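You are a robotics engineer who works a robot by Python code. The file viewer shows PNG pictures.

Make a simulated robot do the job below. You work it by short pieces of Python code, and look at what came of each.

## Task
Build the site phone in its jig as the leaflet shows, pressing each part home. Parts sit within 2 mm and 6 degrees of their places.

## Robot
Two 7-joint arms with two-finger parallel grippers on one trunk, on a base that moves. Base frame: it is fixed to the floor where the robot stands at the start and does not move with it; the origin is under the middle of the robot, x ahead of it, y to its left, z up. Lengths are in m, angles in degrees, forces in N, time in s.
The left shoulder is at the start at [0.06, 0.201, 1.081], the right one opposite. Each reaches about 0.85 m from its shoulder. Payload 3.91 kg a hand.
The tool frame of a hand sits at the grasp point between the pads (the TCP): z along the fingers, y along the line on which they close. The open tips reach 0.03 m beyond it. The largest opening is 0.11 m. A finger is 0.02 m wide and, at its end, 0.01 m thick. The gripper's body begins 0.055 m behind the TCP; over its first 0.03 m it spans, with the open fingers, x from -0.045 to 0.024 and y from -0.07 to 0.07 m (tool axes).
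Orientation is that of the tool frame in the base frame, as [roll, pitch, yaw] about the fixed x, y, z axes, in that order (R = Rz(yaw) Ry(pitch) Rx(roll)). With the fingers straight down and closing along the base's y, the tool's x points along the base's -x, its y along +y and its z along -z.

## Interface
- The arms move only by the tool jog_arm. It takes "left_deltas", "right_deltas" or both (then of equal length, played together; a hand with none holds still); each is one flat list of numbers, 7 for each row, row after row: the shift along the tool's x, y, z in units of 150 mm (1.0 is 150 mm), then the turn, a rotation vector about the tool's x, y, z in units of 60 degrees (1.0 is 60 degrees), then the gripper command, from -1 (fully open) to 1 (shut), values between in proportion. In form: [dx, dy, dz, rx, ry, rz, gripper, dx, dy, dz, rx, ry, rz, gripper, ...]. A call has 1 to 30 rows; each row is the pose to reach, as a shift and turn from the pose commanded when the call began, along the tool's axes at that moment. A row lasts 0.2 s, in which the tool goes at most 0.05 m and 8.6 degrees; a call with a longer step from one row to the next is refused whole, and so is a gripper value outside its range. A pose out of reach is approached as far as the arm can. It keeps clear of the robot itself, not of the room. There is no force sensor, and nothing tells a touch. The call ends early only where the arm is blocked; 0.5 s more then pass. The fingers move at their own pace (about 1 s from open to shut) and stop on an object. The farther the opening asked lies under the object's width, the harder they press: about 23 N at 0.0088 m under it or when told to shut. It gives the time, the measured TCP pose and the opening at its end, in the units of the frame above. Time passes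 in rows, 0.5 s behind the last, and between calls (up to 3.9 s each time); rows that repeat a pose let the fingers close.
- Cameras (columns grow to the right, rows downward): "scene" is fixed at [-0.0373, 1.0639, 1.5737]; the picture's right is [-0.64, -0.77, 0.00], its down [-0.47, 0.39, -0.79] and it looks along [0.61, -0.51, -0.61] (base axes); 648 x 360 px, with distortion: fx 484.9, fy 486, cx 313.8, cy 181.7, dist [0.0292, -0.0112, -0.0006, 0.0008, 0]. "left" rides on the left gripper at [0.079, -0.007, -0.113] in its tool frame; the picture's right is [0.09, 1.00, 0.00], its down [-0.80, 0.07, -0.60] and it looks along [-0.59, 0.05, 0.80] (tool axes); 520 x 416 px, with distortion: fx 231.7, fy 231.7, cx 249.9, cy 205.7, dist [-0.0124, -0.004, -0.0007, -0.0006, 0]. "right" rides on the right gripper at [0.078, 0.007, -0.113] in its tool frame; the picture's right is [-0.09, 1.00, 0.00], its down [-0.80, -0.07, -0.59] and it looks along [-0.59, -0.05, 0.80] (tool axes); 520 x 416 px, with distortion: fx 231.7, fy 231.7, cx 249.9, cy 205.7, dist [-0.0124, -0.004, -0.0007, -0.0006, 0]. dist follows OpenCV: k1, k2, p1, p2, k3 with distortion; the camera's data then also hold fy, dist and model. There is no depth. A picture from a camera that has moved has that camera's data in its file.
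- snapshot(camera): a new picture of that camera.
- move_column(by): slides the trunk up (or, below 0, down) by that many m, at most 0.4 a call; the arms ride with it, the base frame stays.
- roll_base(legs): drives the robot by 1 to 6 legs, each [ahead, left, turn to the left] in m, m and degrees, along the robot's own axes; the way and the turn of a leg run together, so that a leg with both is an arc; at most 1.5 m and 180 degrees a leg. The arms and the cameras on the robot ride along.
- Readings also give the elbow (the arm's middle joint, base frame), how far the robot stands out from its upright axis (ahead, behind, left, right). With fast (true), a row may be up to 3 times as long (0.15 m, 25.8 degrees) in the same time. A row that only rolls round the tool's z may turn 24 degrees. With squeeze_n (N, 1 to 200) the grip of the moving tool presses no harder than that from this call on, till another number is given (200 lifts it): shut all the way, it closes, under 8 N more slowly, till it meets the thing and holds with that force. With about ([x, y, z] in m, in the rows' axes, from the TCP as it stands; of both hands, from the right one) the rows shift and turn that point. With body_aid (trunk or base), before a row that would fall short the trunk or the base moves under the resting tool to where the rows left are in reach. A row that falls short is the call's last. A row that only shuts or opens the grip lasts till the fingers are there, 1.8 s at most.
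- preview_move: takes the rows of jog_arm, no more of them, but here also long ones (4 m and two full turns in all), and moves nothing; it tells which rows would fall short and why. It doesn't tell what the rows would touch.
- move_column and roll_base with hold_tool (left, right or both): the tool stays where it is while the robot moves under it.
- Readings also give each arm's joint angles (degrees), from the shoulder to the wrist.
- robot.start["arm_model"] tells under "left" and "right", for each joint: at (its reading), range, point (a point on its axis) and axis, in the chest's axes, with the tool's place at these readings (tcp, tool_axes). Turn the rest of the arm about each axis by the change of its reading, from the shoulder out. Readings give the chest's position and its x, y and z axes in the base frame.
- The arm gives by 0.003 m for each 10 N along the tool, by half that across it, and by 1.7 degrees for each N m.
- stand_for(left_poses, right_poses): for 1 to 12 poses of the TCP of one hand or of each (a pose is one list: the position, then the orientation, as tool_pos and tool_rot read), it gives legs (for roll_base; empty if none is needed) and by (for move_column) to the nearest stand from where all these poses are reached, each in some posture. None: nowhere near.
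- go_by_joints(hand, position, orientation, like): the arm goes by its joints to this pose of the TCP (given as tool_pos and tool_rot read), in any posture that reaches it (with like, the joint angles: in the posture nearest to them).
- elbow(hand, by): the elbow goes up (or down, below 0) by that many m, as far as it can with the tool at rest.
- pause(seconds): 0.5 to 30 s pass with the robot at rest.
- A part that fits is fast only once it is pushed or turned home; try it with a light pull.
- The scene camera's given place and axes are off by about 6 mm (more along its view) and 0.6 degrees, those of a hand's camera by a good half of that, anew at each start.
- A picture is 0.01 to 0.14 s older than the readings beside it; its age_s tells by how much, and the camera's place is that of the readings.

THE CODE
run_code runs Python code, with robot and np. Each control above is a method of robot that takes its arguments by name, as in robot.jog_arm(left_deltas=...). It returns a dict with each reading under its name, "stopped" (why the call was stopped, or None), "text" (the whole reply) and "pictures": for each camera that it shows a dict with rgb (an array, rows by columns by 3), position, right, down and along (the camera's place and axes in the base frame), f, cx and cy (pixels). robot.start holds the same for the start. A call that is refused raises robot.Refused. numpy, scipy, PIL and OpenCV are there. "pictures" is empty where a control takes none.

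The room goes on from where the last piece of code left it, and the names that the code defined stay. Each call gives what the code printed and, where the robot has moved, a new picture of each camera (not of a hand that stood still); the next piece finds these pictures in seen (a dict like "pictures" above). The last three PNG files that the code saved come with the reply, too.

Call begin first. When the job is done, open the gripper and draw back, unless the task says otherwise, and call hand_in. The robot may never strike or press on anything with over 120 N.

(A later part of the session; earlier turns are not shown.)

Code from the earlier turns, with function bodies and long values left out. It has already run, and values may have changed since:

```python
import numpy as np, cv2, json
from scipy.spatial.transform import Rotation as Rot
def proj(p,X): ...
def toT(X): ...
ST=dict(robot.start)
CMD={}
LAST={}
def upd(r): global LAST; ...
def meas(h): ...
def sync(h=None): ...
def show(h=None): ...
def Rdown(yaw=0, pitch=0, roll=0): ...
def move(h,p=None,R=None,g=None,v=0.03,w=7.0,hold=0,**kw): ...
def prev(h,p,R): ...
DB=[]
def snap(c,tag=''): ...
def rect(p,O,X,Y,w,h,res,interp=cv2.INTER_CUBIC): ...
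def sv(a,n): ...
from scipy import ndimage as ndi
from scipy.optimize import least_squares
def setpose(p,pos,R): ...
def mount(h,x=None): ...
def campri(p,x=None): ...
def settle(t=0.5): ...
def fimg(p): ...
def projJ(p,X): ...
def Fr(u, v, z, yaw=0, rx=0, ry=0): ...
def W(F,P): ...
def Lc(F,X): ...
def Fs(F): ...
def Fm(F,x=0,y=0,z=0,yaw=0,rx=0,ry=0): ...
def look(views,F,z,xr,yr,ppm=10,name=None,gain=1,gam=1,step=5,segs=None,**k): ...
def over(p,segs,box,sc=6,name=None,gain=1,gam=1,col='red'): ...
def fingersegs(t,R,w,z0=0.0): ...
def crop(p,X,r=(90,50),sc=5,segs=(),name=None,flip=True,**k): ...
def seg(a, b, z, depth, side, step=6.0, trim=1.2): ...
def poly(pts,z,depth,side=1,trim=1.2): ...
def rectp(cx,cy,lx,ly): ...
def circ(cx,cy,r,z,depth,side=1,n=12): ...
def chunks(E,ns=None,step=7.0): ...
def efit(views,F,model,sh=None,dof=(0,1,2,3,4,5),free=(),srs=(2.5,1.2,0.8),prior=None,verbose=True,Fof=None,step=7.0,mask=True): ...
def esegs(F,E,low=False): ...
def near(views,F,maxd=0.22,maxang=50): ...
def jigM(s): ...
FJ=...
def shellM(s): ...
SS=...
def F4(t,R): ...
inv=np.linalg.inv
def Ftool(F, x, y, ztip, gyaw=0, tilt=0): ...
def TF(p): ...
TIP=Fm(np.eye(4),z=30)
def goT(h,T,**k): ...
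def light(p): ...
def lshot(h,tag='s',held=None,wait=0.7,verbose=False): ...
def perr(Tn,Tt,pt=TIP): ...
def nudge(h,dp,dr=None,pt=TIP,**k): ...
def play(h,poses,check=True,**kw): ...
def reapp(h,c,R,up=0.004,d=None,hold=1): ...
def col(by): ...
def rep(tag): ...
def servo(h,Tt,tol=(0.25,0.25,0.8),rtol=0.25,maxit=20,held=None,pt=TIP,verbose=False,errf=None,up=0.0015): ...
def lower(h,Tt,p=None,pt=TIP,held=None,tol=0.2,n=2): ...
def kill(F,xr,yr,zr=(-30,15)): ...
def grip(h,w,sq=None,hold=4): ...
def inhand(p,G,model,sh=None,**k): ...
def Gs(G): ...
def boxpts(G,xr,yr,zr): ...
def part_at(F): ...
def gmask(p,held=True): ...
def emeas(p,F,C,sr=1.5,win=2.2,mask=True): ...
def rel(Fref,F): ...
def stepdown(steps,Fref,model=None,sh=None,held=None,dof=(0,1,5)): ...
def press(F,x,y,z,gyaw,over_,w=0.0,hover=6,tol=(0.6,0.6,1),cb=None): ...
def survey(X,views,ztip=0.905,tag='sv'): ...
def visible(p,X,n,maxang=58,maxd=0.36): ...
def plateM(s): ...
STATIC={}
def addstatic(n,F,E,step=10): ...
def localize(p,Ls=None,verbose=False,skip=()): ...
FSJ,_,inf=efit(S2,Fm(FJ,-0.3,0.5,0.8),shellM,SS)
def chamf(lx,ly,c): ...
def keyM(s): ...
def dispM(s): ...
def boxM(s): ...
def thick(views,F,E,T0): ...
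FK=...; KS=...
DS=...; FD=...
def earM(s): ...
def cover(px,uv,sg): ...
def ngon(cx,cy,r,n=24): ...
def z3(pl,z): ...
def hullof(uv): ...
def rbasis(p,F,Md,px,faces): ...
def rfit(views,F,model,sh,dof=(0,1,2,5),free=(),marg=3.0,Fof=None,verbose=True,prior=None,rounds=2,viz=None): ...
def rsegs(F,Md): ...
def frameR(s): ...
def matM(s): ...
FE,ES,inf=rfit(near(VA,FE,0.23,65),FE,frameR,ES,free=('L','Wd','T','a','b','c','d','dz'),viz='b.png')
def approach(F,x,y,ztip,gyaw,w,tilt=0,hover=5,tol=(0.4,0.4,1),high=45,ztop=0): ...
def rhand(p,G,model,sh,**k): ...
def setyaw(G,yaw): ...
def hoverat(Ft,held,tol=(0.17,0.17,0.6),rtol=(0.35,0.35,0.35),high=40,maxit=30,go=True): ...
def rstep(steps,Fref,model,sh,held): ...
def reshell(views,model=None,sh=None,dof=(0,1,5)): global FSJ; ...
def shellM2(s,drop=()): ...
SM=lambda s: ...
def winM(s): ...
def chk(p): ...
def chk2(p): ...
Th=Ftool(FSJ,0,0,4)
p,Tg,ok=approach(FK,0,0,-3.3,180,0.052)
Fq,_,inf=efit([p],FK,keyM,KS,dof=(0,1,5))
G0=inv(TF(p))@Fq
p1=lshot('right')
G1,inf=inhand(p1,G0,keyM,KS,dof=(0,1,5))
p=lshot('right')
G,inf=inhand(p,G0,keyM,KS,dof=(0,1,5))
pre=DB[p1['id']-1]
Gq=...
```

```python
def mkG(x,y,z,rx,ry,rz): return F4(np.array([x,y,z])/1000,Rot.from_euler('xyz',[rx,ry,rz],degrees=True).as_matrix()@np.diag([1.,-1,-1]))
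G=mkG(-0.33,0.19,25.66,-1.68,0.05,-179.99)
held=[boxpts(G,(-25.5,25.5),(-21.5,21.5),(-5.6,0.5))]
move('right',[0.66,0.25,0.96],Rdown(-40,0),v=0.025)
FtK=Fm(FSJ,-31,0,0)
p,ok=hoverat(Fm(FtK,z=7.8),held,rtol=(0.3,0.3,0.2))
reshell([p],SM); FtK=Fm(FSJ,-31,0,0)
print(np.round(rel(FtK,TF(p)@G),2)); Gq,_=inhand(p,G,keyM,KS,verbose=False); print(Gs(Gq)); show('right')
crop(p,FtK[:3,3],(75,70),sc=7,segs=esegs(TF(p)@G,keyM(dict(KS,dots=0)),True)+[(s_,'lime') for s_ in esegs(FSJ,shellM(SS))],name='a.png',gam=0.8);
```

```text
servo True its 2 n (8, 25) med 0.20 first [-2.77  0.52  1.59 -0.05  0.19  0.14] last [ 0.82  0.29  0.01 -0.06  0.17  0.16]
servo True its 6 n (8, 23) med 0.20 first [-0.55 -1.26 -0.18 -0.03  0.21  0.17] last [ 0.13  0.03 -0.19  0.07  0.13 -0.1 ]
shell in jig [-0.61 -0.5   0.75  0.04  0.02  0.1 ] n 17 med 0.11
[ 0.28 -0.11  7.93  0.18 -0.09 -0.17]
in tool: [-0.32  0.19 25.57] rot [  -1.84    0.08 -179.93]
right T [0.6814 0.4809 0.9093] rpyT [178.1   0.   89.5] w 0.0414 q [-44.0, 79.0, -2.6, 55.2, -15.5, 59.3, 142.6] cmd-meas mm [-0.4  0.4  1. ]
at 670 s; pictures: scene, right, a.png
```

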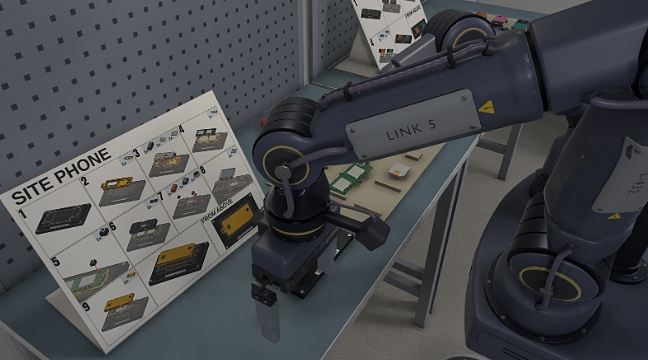

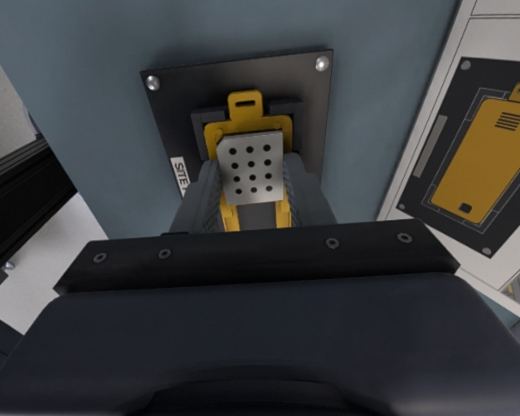

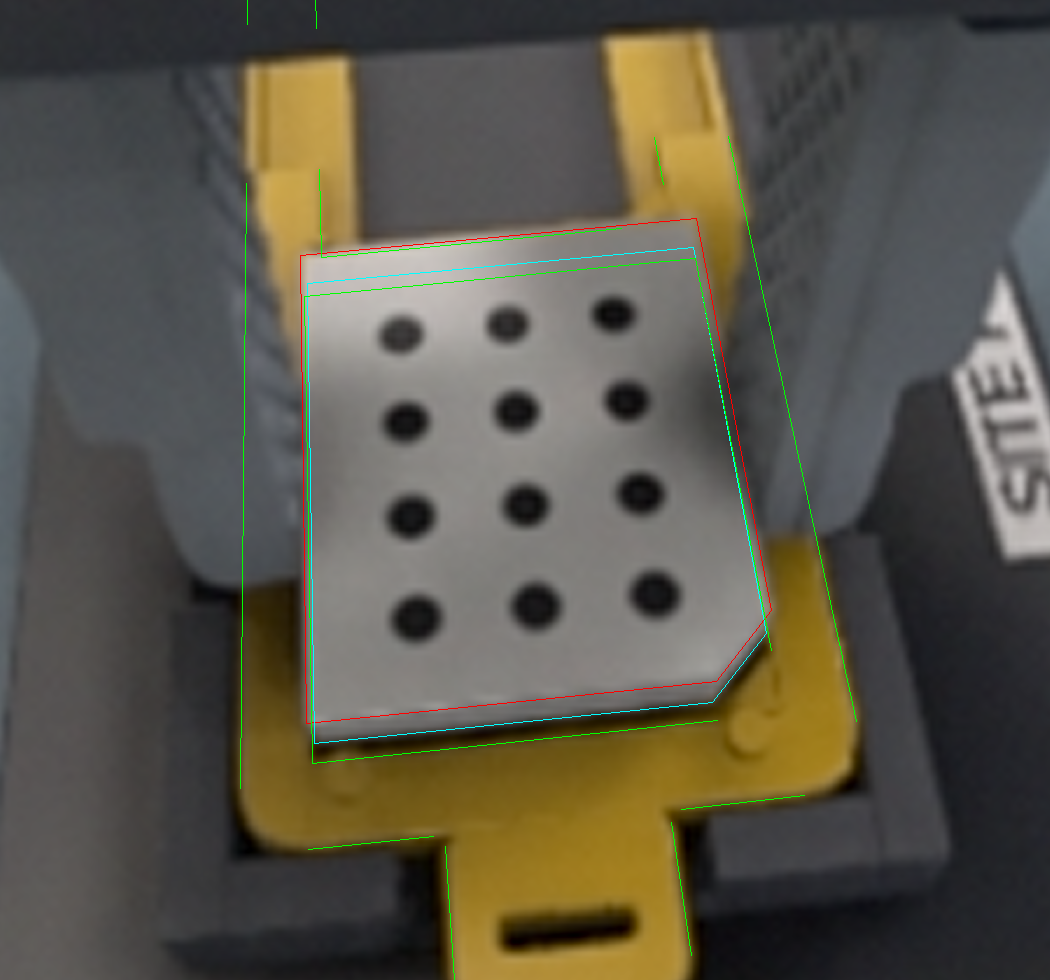

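```python
p,ok=hoverat(Fm(FtK,x=0.08,z=7.3),held,tol=(0.15,0.15,0.6),rtol=(0.3,0.3,0.2),go=False)
z=rel(FtK,TF(p)@G)[2]
p=stepdown([z-4.4],FtK,keyM,KS,held,dof=(0,1,2,3,4,5))
crop(p,FtK[:3,3],(75,70),sc=7,segs=esegs(TF(p)@G,keyM(dict(KS,dots=0)),True)+[(s_,'lime') for s_ in esegs(FSJ,shellM(SS))],name='a.png',gam=0.8);
```

```text
servo True its 13 n (7, 25) med 0.28 first [ 0.08  0.22 -0.63  0.09  0.18  0.17] last [-0.1   0.05  0.44  0.13 -0.08 -0.03]
down 2.5 [ 0.75  0.36  4.61 -0.08 -0.19  0.02] n (8, 26) w 0.0412  slip [-0.03  0.    0.11  0.06  0.02  0.01] med 0.06 n 60
at 691 s; pictures: scene, right, a.png
```

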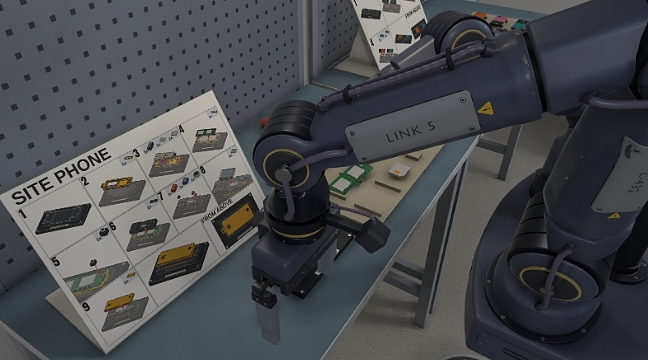

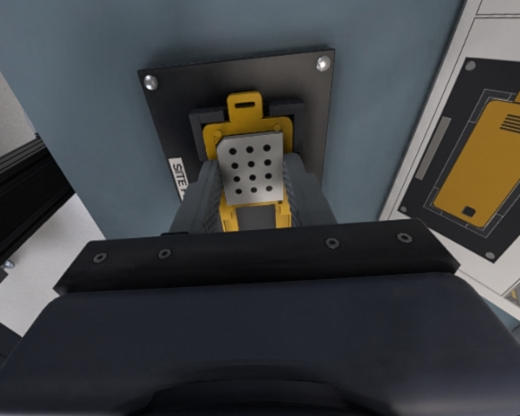

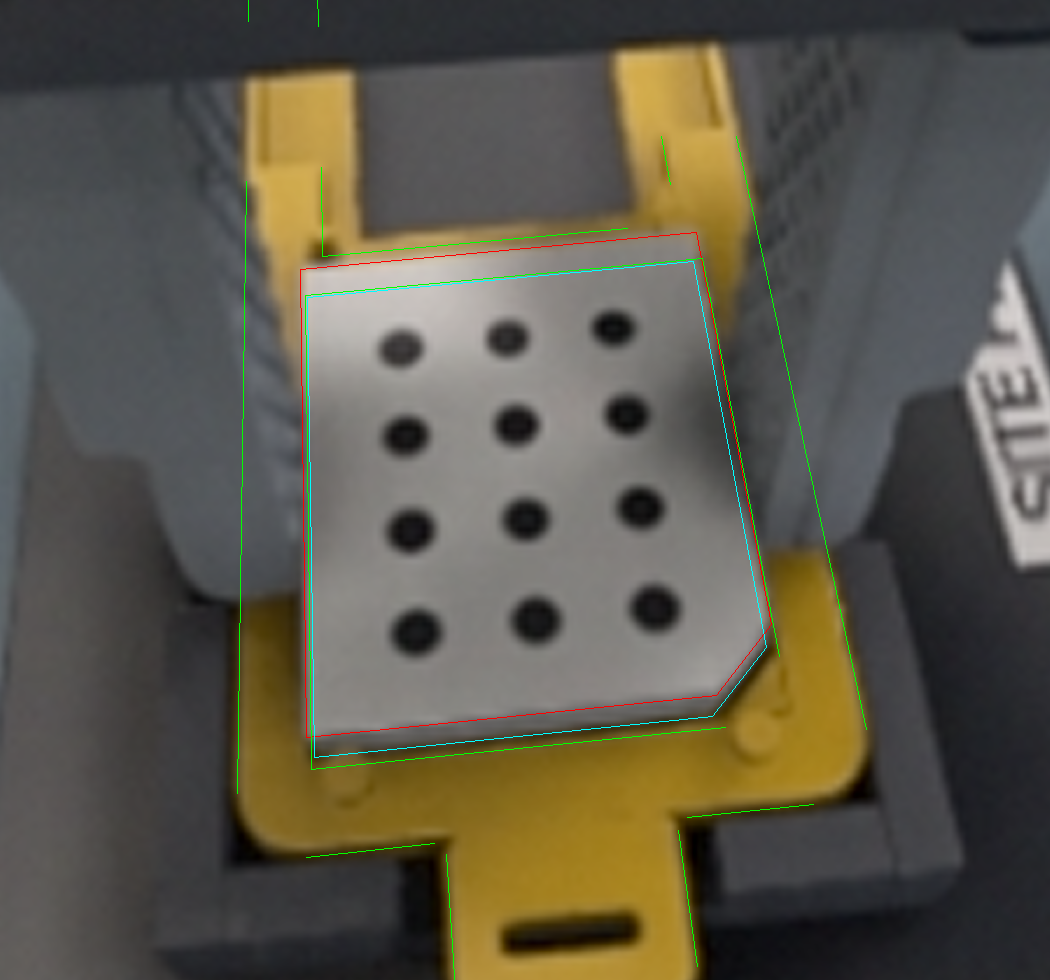

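```python
reshell([p],SM); FtK=Fm(FSJ,-31,0,0); print(np.round(rel(FtK,TF(p)@G),2))
grip('right',0.049); p=lshot('right')
Fq,_,inf=efit([p],Fm(FtK,z=2.0),keyM,dict(KS,T=2.0),srs=(3.5,2,1)); print(np.round(rel(FtK,Fq),2))
col(0.012); p=lshot('right')
SM=lambda s:shellM2(s,('ear','key'))
reshell([p],SM); FtK=Fm(FSJ,-31,0,0)
Fq,_,inf=efit([p],Fq,keyM,dict(KS,T=2.0),srs=(2,1)); print(np.round(rel(FtK,Fq),2))
crop(p,FtK[:3,3],(75,70),sc=7,segs=esegs(Fq,keyM(dict(KS,dots=0)))+[(s_,'lime') for s_ in esegs(FSJ,shellM(SS))],name='a.png',gam=0.8);
```

```text
shell in jig [-0.2  -0.61  0.75  0.04  0.02 -0.02] n 18 med 0.10
[ 0.36  0.43  4.65 -0.09 -0.18  0.14]
u 683.08 v 481.25 z 27.84 yaw 0.31 rx 0.31 ry -0.45 | n 63 med 0.05 sd [0.1  0.01 0.19 0.19 0.17 0.06] {}
[-0.28  0.38  2.62  0.27 -0.47  0.82]
shell in jig [-0.23  0.67  0.75  0.04  0.02 -0.  ] n 12 med 0.07
u 684.08 v 481.04 z 27.29 yaw 0.26 rx 0.19 ry -0.33 | n 68 med 0.06 sd [0.09 0.02 0.2  0.22 0.18 0.07] {}
[-0.05  0.11  2.08  0.16 -0.35  0.76]
at 695 s; pictures: scene, right, left, a.png
```

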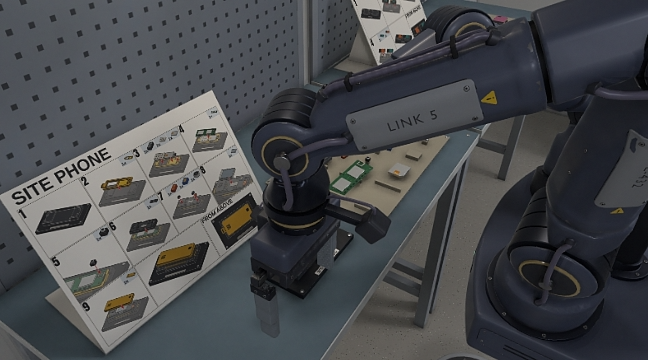

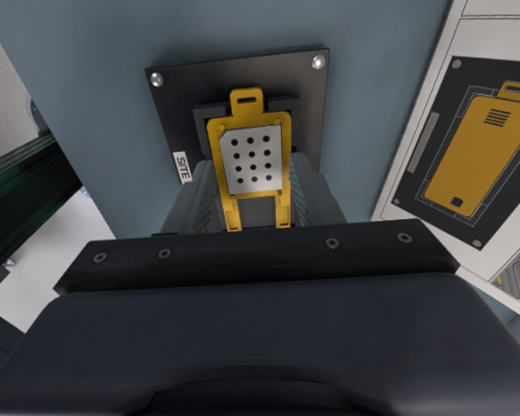

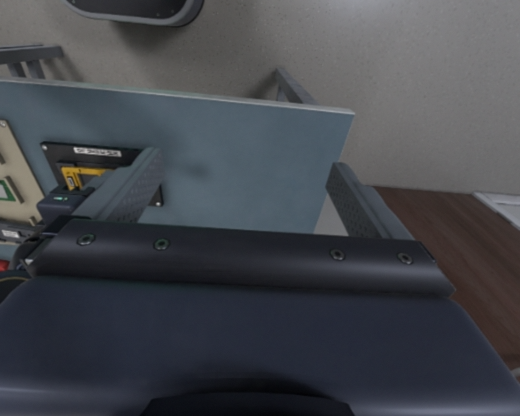

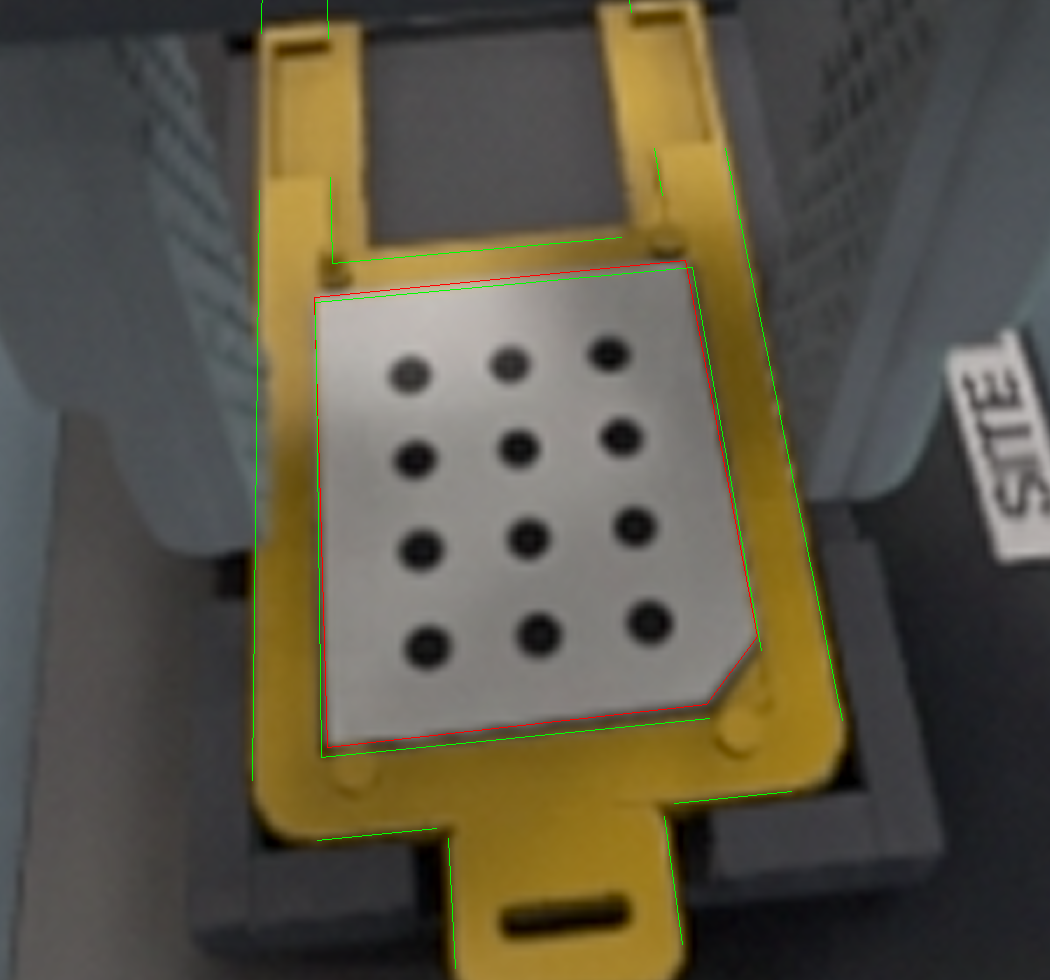

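```python
def pulltest(F,x,y,ztip,gyaw,w,sq=6,lift=2.2,hover=3,high=15,model=None,sh=None,extra=None):
    model=model or SM; sh=sh or SS
    p,Tg,ok=approach(F,x,y,ztip,gyaw,w,hover=hover,tol=(0.4,0.4,1),high=high)
    p=lower('right',Tg,p,tol=0.3); print('grip',grip('right',0.0,sq)); out=[]; at=inv(FSJ)@Fm(F,x,y)
    def chk(p,F0):
        localize(p,skip=('shell','pcb','mid'))
        Fs_,_,inf=efit([p],F0,model,sh,dof=(0,1,2,4,5),srs=(3,1.5,0.8),verbose=False)
        print('  tip',np.round(Lc(Fm(F,x,y),(TF(p)@TIP)[:3,3]),2),'shell there',np.round(rel(Fm(F,x,y),Fs_@at),2),'w',p['w'],inf['n'],round(inf['med'],2)); out.append(p); return Fs_
    F1=chk(lshot('right'),FSJ); col(lift/1000); F2=chk(lshot('right'),F1); col(-lift/1000); chk(lshot('right'),F1)
    grip('right',w); col(0.008); move('right',squeeze_n=20)
    sv(np.hstack([crop(q,FSJ[:3,3],(125,60),sc=3,segs=esegs(F1,model(sh)),gam=0.7) for q in out[:2]]),'pull.png'); return out
nudge('right',np.array([0,0,0.02]),v=0.012)
move('right',None,Rdown(0,0),g=0.0,squeeze_n=20)
p=press(FtK,0,0,1.7,-90,[1,6,11,15,8])
p=lshot('right'); reshell([p],SM); FtK=Fm(FSJ,-31,0,0)
o=pulltest(FtK,0,0,0.1,-90,0.056)
```

```text
servo True its 1 n (19, 76) med 0.16 first [-1.31  0.32  1.18 -0.   -0.16  0.2 ] last [ 0.14  0.58 -0.02 -0.03 -0.15  0.2 ]
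 aim 1.0 under: tip [ 0.33 -0.07  1.63] force ~3 N n (20, 68) tilt [-0.11  0.09  0.23]
 aim 6.0 under: tip [ 0.23 -0.    1.59] force ~20 N n (19, 74) tilt [-0.11  0.08  0.26]
 aim 11.0 under: tip [ 0.21 -0.    1.57] force ~36 N n (20, 75) tilt [-0.11  0.07  0.25]
 aim 15.0 under: tip [0.2  0.01 1.54] force ~49 N n (18, 76) tilt [-0.13  0.05  0.26]
 aim 8.0 under: tip [0.2  0.01 1.53] force ~26 N n (19, 75) tilt [-0.07  0.09  0.26]
shell in jig [0.53 0.27 0.75 0.04 0.02 0.03] n 38 med 0.06
servo True its 1 n (20, 69) med 0.12 first [-1.61  1.54  0.52 -0.19 -0.02  0.24] last [-1.04 -0.57  0.12 -0.18 -0.    0.23]
servo True its 1 n (19, 67) med 0.11 first [ 0.2  -1.28  0.04 -0.2  -0.02  0.23] last [ 0.4  -0.33  0.94 -0.19  0.01  0.24]
lowered: err [ 0.29 -0.76 -0.1 ] [-0.2  -0.02  0.25] n (19, 66)
grip 0.0495
  tip [-0.74 -0.37  0.38] shell there [-0.79 -0.19  0.13  0.   -0.23 -0.24] w 0.0495 33 0.05
  tip [-1.   -0.05  1.83] shell there [-1.01 -0.11  0.25 -0.   -0.19 -0.06] w 0.0495 33 0.05
  tip [-0.46 -0.11  0.  ] shell there [-0.86 -0.09  0.15 -0.   -0.2  -0.12] w 0.0495 34 0.07
at 728 s; pictures: scene, right, left, pull.png
```

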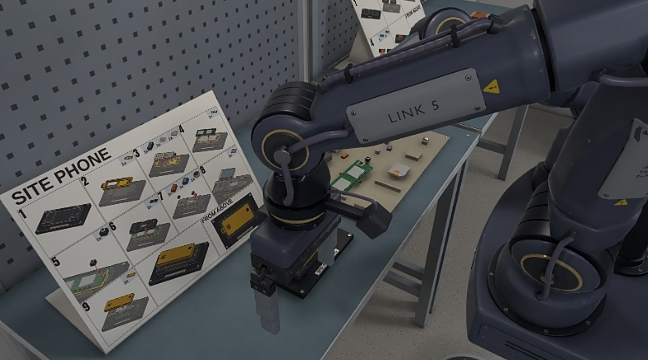

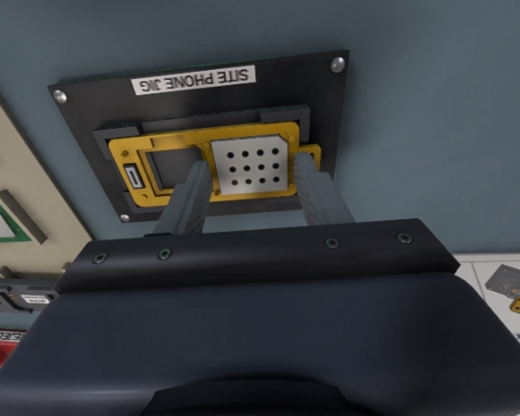

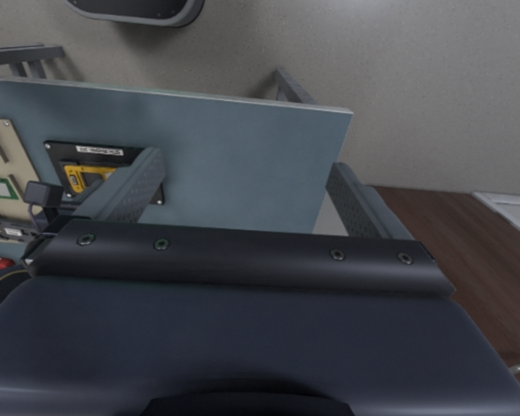

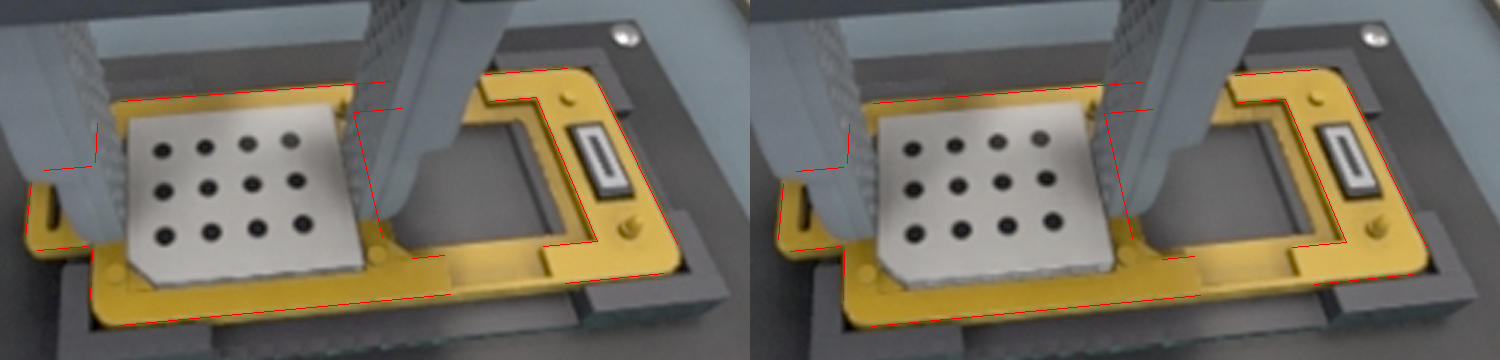

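```python
nudge('right',np.array([0,0,0.012]),v=0.012); p=lshot('right'); reshell([p],SM); FtE=Fm(FSJ,55,0,0); FtK=Fm(FSJ,-31,0,0)
Fq,_,inf=efit([p],Fm(FtK,z=2),keyM,dict(KS,T=2.0),srs=(2,1),verbose=False); print('key',np.round(rel(FtK,Fq),2))
FEp,_,_=rfit([p],Fm(FtE,z=1.95),frameR,dict(ES,T=2.0),dof=(0,1,5),marg=0.3,verbose=False); print('ear',np.round(rel(FtE,FEp),2))
cx=-rel(FJ,FSJ)[0]
o=pulltest(FEp,cx,0,-1.9,-90,0.015)
for q in o:
    Fs_,_,inf=efit([q],FSJ,SM,SS,dof=(0,1,2,4,5),srs=(3,1.5,0.8),verbose=False)
    Fe,_,_=rfit([q],Fm(Fs_,55,0,1.95),frameR,dict(ES,T=2.0),dof=(0,1),marg=0.3,verbose=False); print('shell in jig',np.round(rel(FJ,Fs_),2),'ear in shell',np.round(rel(Fm(Fs_,55),Fe)[:2],2))
```

```text
shell in jig [-0.05  0.29  0.75  0.04  0.02 -0.04] n 36 med 0.07
key [-0.3   0.34  1.99  0.1  -0.17 -0.22]
ear [-0.17  0.14  1.95  0.    0.    0.03]
servo True its 1 n (28, 85) med 0.10 first [-1.71  2.24  4.69  0.13  0.04  0.11] last [-0.05 -0.34 -0.33  0.13  0.06  0.11]
servo True its 4 n (23, 83) med 0.10 first [ 0.47  0.61 -1.07  0.14  0.05  0.11] last [-0.08 -0.34  0.81  0.14  0.06  0.11]
lowered: err [ 0.23 -0.71  0.16] [0.15 0.07 0.11] n (24, 81)
grip 0.0081
  tip [-0.53 -0.18 -1.33] shell there [-0.26 -0.16  0.64 -0.   -0.13 -0.03] w 0.0081 37 0.06
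  tip [-0.55 -0.41  0.47] shell there [-0.29 -0.11  0.56 -0.   -0.11 -0.01] w 0.0081 37 0.05
  tip [-0.59 -0.33 -1.43] shell there [-0.25 -0.09  0.8  -0.   -0.19  0.03] w 0.0081 36 0.07
shell in jig [-0.3   0.16  1.27  0.04 -0.11 -0.07] ear in shell [-0.49  0.47]
shell in jig [-0.33  0.19  1.22  0.04 -0.08 -0.06] ear in shell [-0.4   1.26]
shell in jig [-0.29  0.17  1.37  0.04 -0.17 -0.01] ear in shell [-0.55  0.14]
at 751 s; pictures: scene, right, pull.png
```

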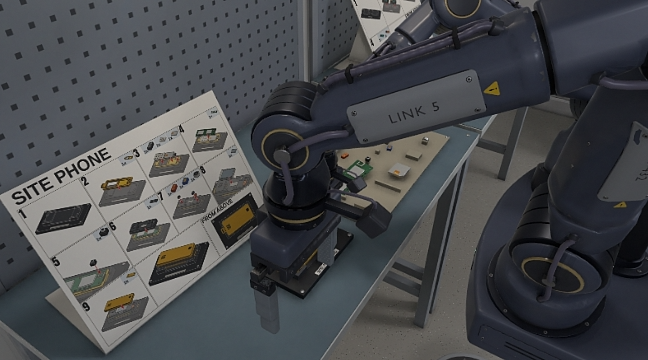

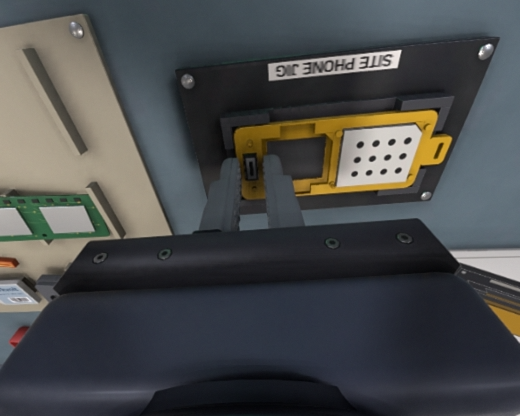

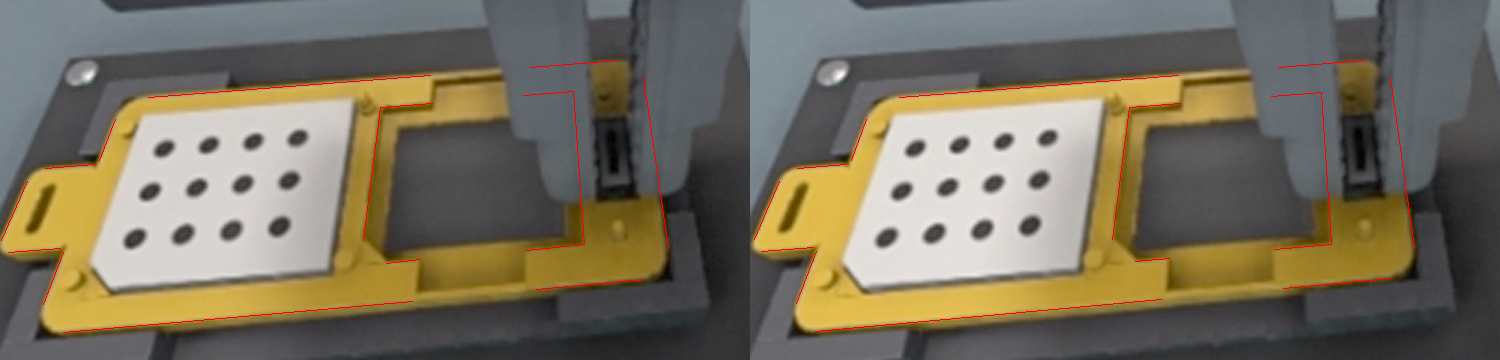

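```python
p=lshot('right'); reshell([p],SM); FtE=Fm(FSJ,55,0,0)
move('right',g=0.0,squeeze_n=20,hold=3)
p=press(FtE,0,0,1.6,-90,[1,6,12])
nudge('right',np.array([0,0,0.012]),v=0.012); p=lshot('right'); reshell([p],SM); FtK=Fm(FSJ,-31,0,0)
p=press(FtK,0,0,1.6,-90,[1,6,12])
nudge('right',np.array([0,0,0.05]),v=0.02); p=lshot('right'); reshell([p],SM)
DS['T']=5.3
p,Tg,ok=approach(FD,0,0,-2.9,0,0.048)
p=lower('right',Tg,p)
Fq,_,inf=efit([p],FD,dispM,DS,dof=(0,1,5)); G0=inv(TF(p))@Fq; print(Gs(G0)); Gpre,inf=inhand(p,G0,dispM,DS,verbose=False); print('free pre',Gs(Gpre),inf['sd'].round(2)); pre=p
print(kill(FD,(-30,30),(-26,26))); STATIC.pop('disp')
print(grip('right',0.0,10)); p1=lshot('right'); G1,inf=inhand(p1,G0,dispM,DS,verbose=False); print(Gs(G1))
col(0.008); nudge('right',np.array([0,0,0.035]),v=0.012); p=lshot('right'); G,inf=inhand(p,G0,dispM,DS,dof=(0,1,5),verbose=False); print(Gs(G),p['w'],inf['med'])
Gq,inf=inhand(p,G0,dispM,DS,verbose=False); print(Gs(Gq),inf['med'])
sv(np.hstack([crop(q,(TF(q)@G0)[:3,3],(40,50),sc=7,segs=esegs(TF(q)@G0,dispM(DS),True),gam=0.8) for q in(pre,p1,p)]),'a.png')
```

```text
shell in jig [-0.52  0.39  0.75  0.04  0.02 -0.05] n 38 med 0.15
servo True its 2 n (27, 83) med 0.11 first [-0.37  1.14  5.99  0.15 -0.02  0.03] last [ 0.42 -0.3  -0.53  0.07 -0.06  0.03]
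 aim 1.0 under: tip [-0.05  0.    1.64] force ~3 N n (24, 84) tilt [0.16 0.01 0.01]
 aim 6.0 under: tip [-0.06  0.    1.54] force ~20 N n (24, 83) tilt [ 0.03 -0.07  0.02]
 aim 12.0 under: tip [-0.08  0.01  1.44] force ~39 N n (24, 84) tilt [ 0.01 -0.18  0.04]
shell in jig [-0.54  0.39  0.75  0.04  0.02 -0.04] n 39 med 0.12
servo True its 5 n (19, 75) med 0.10 first [-0.42  1.39  6.06 -0.05 -0.09  0.09] last [-0.28 -0.15  0.43  0.11 -0.07  0.05]
 aim 1.0 under: tip [-0.41 -0.05  1.65] force ~3 N n (19, 77) tilt [-0.04  0.09  0.01]
 aim 6.0 under: tip [-0.52  0.19  1.52] force ~20 N n (20, 78) tilt [0.08 0.07 0.04]
 aim 12.0 under: tip [-0.52  0.19  1.5 ] force ~40 N n (19, 78) tilt [-0.09 -0.03  0.05]
shell in jig [-0.22  0.37  0.75  0.04  0.02  0.02] n 43 med 0.07
servo False its 0 n (5, 15) med 0.11 first [ 1.73  2.06 17.03 -0.14  0.19  0.24] last [ 1.73  2.06 17.03 -0.14  0.19  0.24]
servo False its 0 n (4, 17) med 0.12 first [ 0.79  1.73 17.2  -0.15  0.16  0.22] last [ 0.79  1.73 17.2  -0.15  0.16  0.22]
lowered: err [0.76 1.72 9.27] [-0.15  0.16  0.22] n (4, 17)
u 630.63 v 108.90 z 21.53 yaw -3.00 rx -0.18 ry -0.22 | n 14 med 0.11 sd [0.04 0.03 0.13] {}
in tool: [-1.79 -0.64 17.83] rot [-0.15  0.16 -0.2 ]
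free pre in tool: [-1.75 -0.8  15.98] rot [-0.66  4.58 -0.85] [0.25 0.04 0.46 0.36 0.47 0.19]
8
0.0375
in tool: [ 1.76  3.62 10.95] rot [15.3   1.92 13.01]
in tool: [-2.56  0.21 17.83] rot [-0.15  0.16  0.55] 0.0375 0.07356374710960267
in tool: [-6.18 -1.09 24.41] rot [-5.48 -5.18 -2.55] 0.071629646234868
at 797 s; pictures: scene, right, a.png
```

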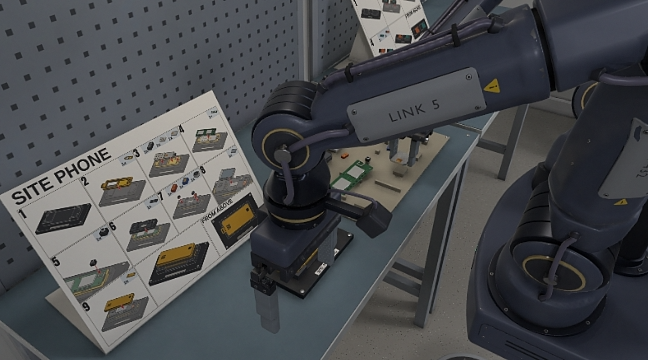

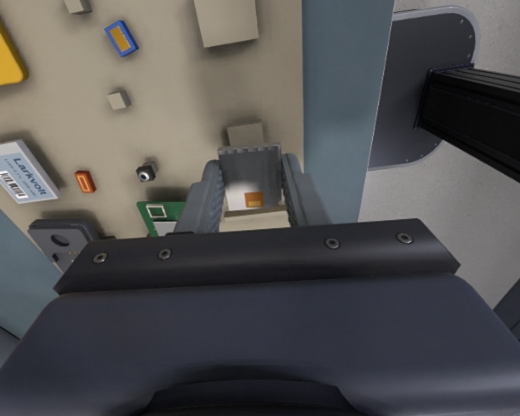

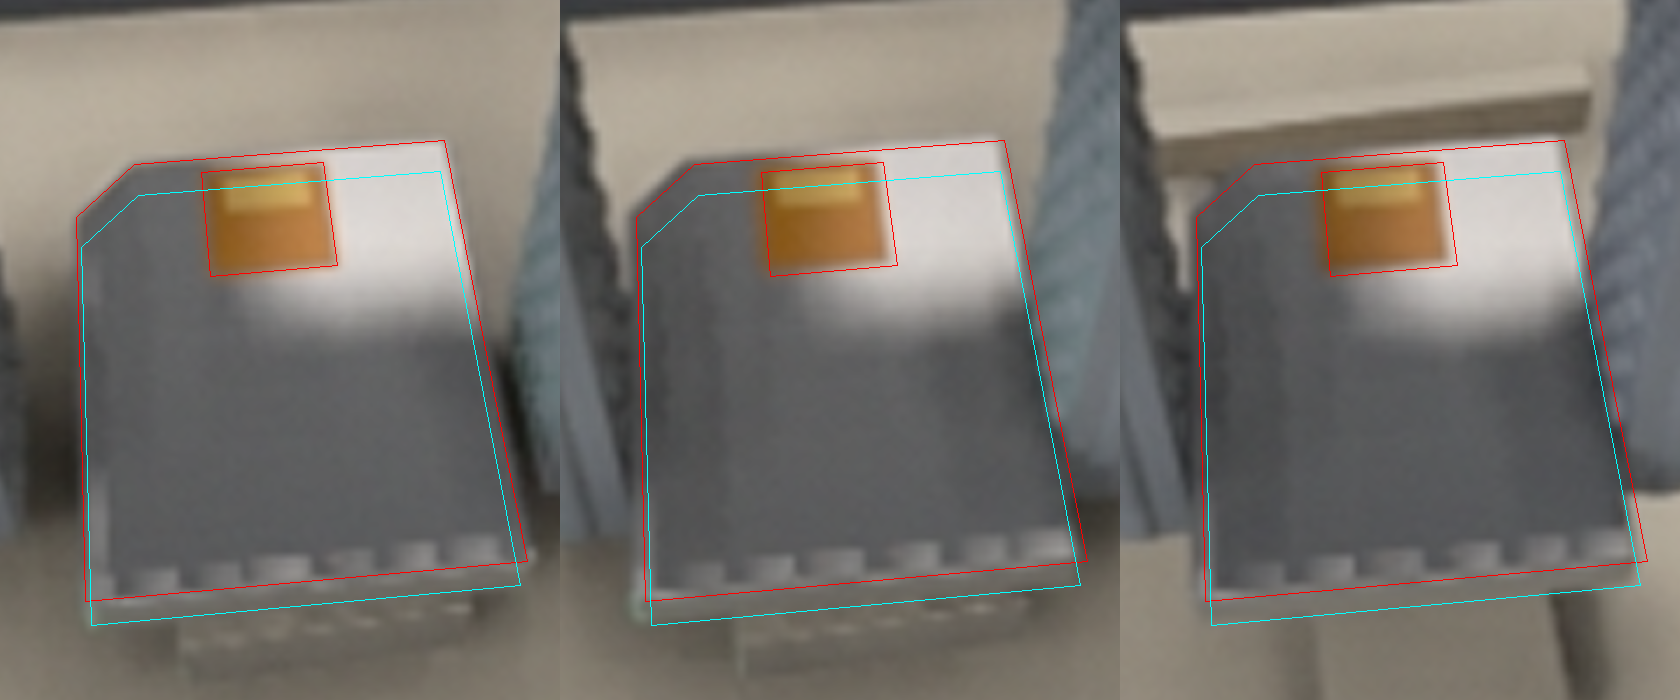

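```python
print(ST['trunk travel left (down, up)'],ST['chest position']); show()
print(LAST['text'])
```

```text
[-0.59, 0.0] [0.1084, 0.3283, 1.145]
left T [0.5188 0.7    1.1274] rpyT [-179.8    0.  -179.9] w 0.1098 q [-0.2, -2.2, -29.4, 107.7, -20.3, 65.5, -21.8] cmd-meas mm [ 1.2  0.  38.9]
right T [0.6285 0.1067 0.924 ] rpyT [179.8  -0.2 -93.3] w 0.0375 q [14.5, 44.3, 23.7, 111.6, -57.4, 44.7, -35.5] cmd-meas mm [ 2.3  2.2 44.1]
time: 797.3
left_tool_pos: [0.2742, 0.827, 1.1274]
left_tool_rot: [-179.8, 0.0, -161.7]
left_grip_width: 0.1098
left_joint angles: [-0.2, -2.2, -29.4, 107.7, -20.3, 65.5, -21.8]
left_elbow: [0.0533, 0.642, 1.4627]
right_tool_pos: [0.5637, 0.2977, 0.924]
right_tool_rot: [179.8, -0.2, -75.1]
right_grip_width: 0.0375
right_joint angles: [14.5, 44.3, 23.7, 111.6, -57.4, 44.7, -35.5]
right_elbow: [0.4868, 0.0941, 1.3523]
trunk travel left (down, up): [-0.59, 0.0]
robot x, y, heading: [0.1089, 0.3258, 17.8]
stands out: [0.483, 0.287, 0.495, 0.414]
chest position: [0.1084, 0.3283, 1.145]
chest axes: [[0.9524, 0.3048, -0.0015], [-0.3048, 0.9524, -0.0004], [0.0013, 0.0008, 1.0]]
at 797 s; pictures: none, as the robot has not moved
```

```python
def col(by):
    dn,up=ST['trunk travel left (down, up)']
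    if not(dn+0.002<by<up-0.002): raise RuntimeError('column limit %s'%([dn,up],))
    r=upd(robot.move_column(by=float(by)))
    if not r['text'].startswith('time'): print(r['text'].split('time:')[0])
    for h in CMD: CMD[h]=(CMD[h][0]+np.array([0,0,by]),CMD[h][1])
    return r
def rebalance(target=1.075):
    by=target-ST['chest position'][2]
    if abs(by)>0.015:
        r=upd(robot.move_column(by=float(by),hold_tool='right')); settle(0.6)
        if not r['text'].startswith('time'): print(r['text'].split('time:')[0])
    sync()
def goT(h,T,**k):
    if np.linalg.norm(CMD[h][0]-meas(h)[0])>0.0035: print('resync',np.round(toT(CMD[h][0]-meas(h)[0])*1000,1)); sync(h)
    return move(h,T[:3,3],T[:3,:3],**k)
_servo=servo
def servo(*a,**k):
    p,ok=_servo(*a,**k)
    if not ok:
        T=a[1]; dp,dr=perr(TF(p),T,k.get('pt',TIP))
        if np.linalg.norm(dp)>0.003: raise RuntimeError('servo far off')
    return p,ok
sync(); rebalance(); print(ST['trunk travel left (down, up)']); show()
Tb=TF(pre); up=lambda d:F4(Tb[:3,3]+[0,-0.001,d/1000],Tb[:3,:3])
goT('right',up(8),v=0.01); p,ok=servo('right',up(8),tol=(0.5,0.5,1),rtol=0.4); p=lower('right',up(-0.6),p,tol=0.3)
grip('right',0.048); col(0.02); nudge('right',np.array([0,0,0.02]),v=0.012)
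S5=survey(FD[:3,3],[(90,5,0,-0.25,0),(45,20,0,-0.25,0),(0,15,0,-0.25,0),(0,0,0,-0.1,0)],ztip=0.895)
FD,_,inf=efit(S5,Fm(FD,0.5),dispM,DS,dof=(0,1,2,5),srs=(4,2,1))
sv(np.hstack([crop(q,FD[:3,3],(45,45),sc=6,segs=esegs(FD,dispM(DS))) for q in S5[1:]]),'a.png')
```

```text
[-0.52, 0.07]
left T [0.5192 0.7    1.0581] rpyT [-179.8    0.  -179.9] w 0.1098 q [-3.1, -2.1, -32.4, 107.9, -20.4, 65.0, -21.7] cmd-meas mm [0. 0. 0.]
right T [0.6292 0.1059 0.9262] rpyT [179.8  -0.2 -93.3] w 0.0375 q [15.9, 35.6, 30.3, 110.8, -48.4, 53.3, -41.7] cmd-meas mm [0. 0. 0.]
servo True its 2 n (1, 4) med 0.07 first [ 0.89 -0.98  1.1   0.13 -0.2   0.08] last [ 0.05  0.05  0.55  0.1  -0.21  0.1 ]
lowered: err [ 0.51 -0.3  -1.58] [ 0.14 -0.19  0.09] n (1, 3)
survey [((8, 5), 0.1), ((6, 16), 0.16), ((10, 15), 0.09), ((12, 8), 0.08)] [-0.8, 40.2, 6.6, 98.0, -33.0, 48.7, 28.7]
u 629.36 v 108.28 z 21.54 yaw -3.42 rx -0.17 ry -0.22 | n 96 med 0.18 sd [0.02 0.01 0.04 0.05] {}
at 819 s; pictures: scene, right, left, a.png
```

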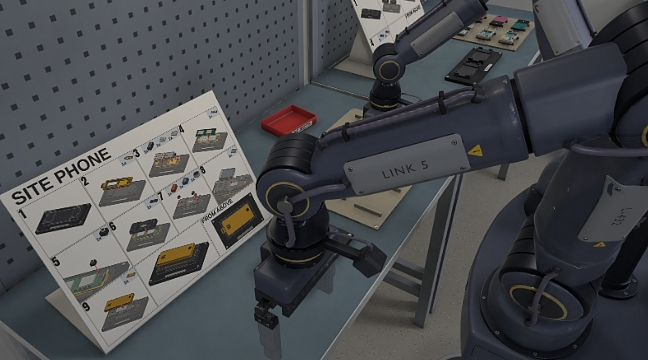

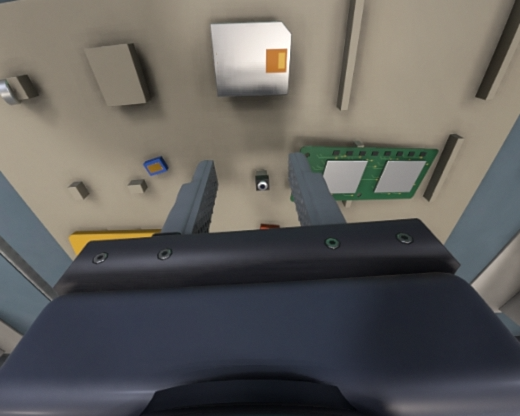

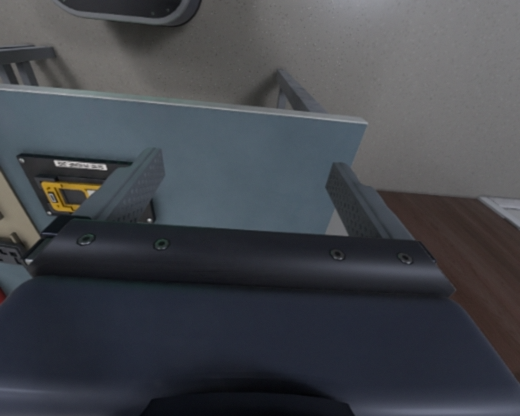

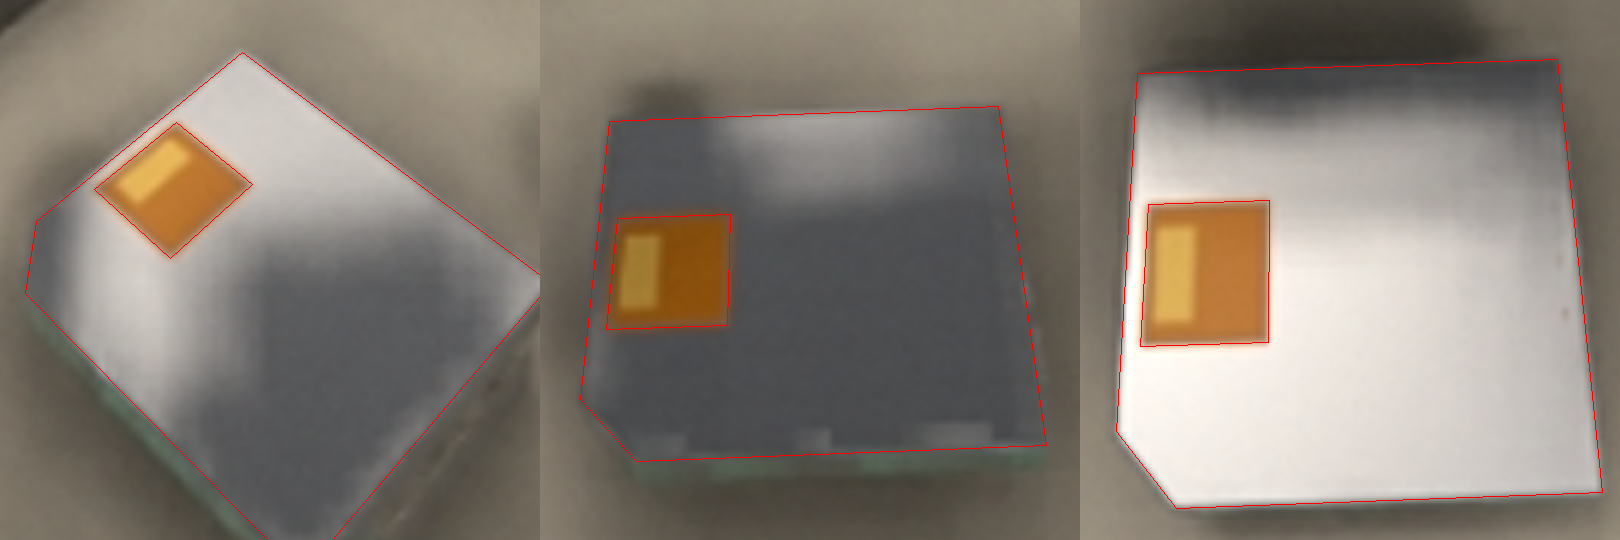

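```python
def flexR(s): return dict(prisms=[(rectp(DS['fx'],0,s['L'],s['Wd']),0.5,0.4)],marks=[(rectp(s['gx'],0,s['gl'],s['gw']),0.6)])
_,XS,_=rfit(S5[1:],FD,flexR,dict(L=12.4,Wd=12.3,gx=-17.5,gl=4,gw=8.3),dof=(0,1),free=('L','Wd','gx','gl','gw'),marg=1.2)
addstatic('disp',FD,dispM(DS))
rebalance()
p,Tg,ok=approach(FD,0,0,-2.9,0,0.046)
p=lower('right',Tg,p); pre=p
G0=inv(TF(p))@FD; print(Gs(G0)); Ga,_=rhand(pre,G0,flexR,XS,dof=(0,1,5),marg=1.2,verbose=False); print('pre',Gs(Ga))
STATIC.pop('disp')
print(grip('right',0.0,6)); p1=lshot('right'); G1,_=rhand(p1,G0,flexR,XS,dof=(0,1,5),marg=1.2,verbose=False); print('closed',Gs(G1))
col(0.008); nudge('right',np.array([0,0,0.05]),v=0.012); p=lshot('right'); G2,_=rhand(p,G0,flexR,XS,dof=(0,1,5),marg=1.2,verbose=False); print('lifted',Gs(G2),p['w'])
Q=np.array([0.64,0.42,0.945])
def leftlook(X,yaw,pitch,dist,dx=-0.09):
    R=Rdown(yaw,pitch); d=R@np.array([dx,0,1.]); d/=np.linalg.norm(d); return X-d*dist-R@mount('left')[0],R
pl,Rl=leftlook(Q,-70,85,0.235); print(pl,prev('left',pl,Rl))
```

```text
u 629.33 v 108.30 z 21.54 yaw -3.42 rx -0.17 ry -0.22 | views 3 rms 2.8 sd [0.03 0.03] {'L': '11.53+-0.14', 'Wd': '11.31+-0.12', 'gx': '-17.73+-0.05', 'gl': '3.92+-0.10', 'gw': '8.16+-0.12'}
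servo True its 0 n (3, 21) med 0.15 first [ 0.14  0.04 -0.14  0.12 -0.14  0.26] last [ 0.14  0.04 -0.14  0.12 -0.14  0.26]
servo True its 3 n (3, 21) med 0.22 first [ 0.41 -0.34  0.27  0.12 -0.15  0.23] last [ 0.16  0.16 -0.08 -0.1  -0.03 -0.09]
lowered: err [0.03 0.53 0.31] [-0.1  -0.06 -0.04] n (2, 13)
in tool: [-0.53  0.   26.79] rot [0.07 0.1  0.04]
pre in tool: [-0.57 -0.09 26.79] rot [0.07 0.1  0.04]
0.0374
closed in tool: [ 0.32 -0.02 26.79] rot [ 0.07  0.1  -0.2 ]
lifted in tool: [ 0.36 -0.07 26.79] rot [ 0.07  0.1  -0.46] 0.0374
[0.6039 0.5322 1.0069] every row is in reach
at 841 s; pictures: scene, right, left
```

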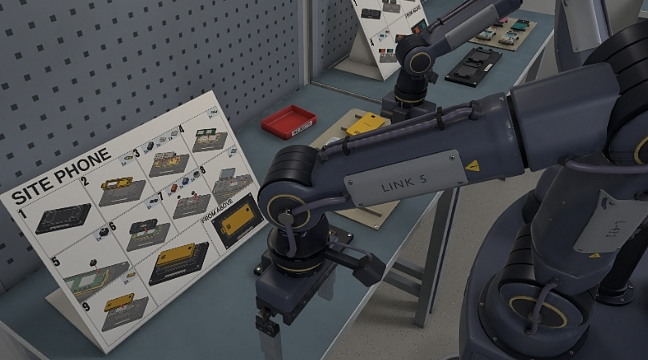

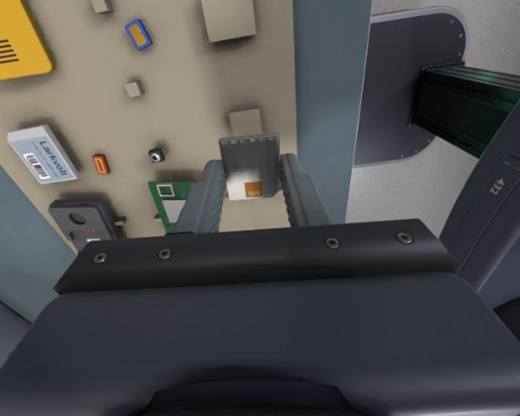

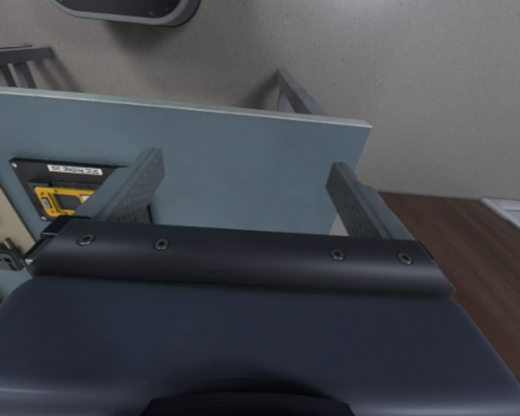

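```python
print('tool pre',np.round(rel(Tg,TF(pre)),2),'closed',np.round(rel(Tg,TF(p1)),2),'part world',np.round(rel(FD,TF(p1)@G1),2))
move('left',[0.57,0.60,1.05],Rdown(-40,35),v=0.02); move('left',pl,Rl,v=0.015); show('left')
def present(yaw,held=None,X=None):
    X=Q if X is None else X
    R=Rdown(yaw); goT('right',F4(X+[0,0,0.03],R),v=0.02); settle(0.5)
    pr=lshot('right',held=held); q=snap('left','side'); setpose(q,*campri(q)); return pr,q
goT('right',F4(np.array([0.64,0.30,0.975]),Rdown(110)),v=0.02)
pr1,q1=present(110)
def sideview(pr,q,G,E,r=(45,28),sc=12,**k):
    T=TF(pr); return crop(q,(T@TIP)[:3,3],r,sc=sc,segs=E(T@G)+[(s_,'lime') for s_ in fingersegs(T[:3,3],T[:3,:3],pr['w'],0.015)],**k)
sv(sideview(pr1,q1,G0,lambda F:esegs(F,dispM(DS)[:5],True),gam=0.7),'a.png')
```

```text
tool pre [ 0.58 -0.04  0.31 -0.07 -0.1  -0.04] closed [ 0.26 -0.23 -0.17 -0.23 -0.01 -0.06] part world [ 0.58  0.14  0.48 -0.16 -0.09  0.25]
left T [0.6021 0.5335 1.0056] rpyT [-179.1   84.9  110.8] w 0.1098 q [14.1, 37.3, -38.4, 111.9, 70.3, 100.2, -161.6] cmd-meas mm [ 1.9 -1.4  1.3]
at 851 s; pictures: scene, right, left, a.png
```

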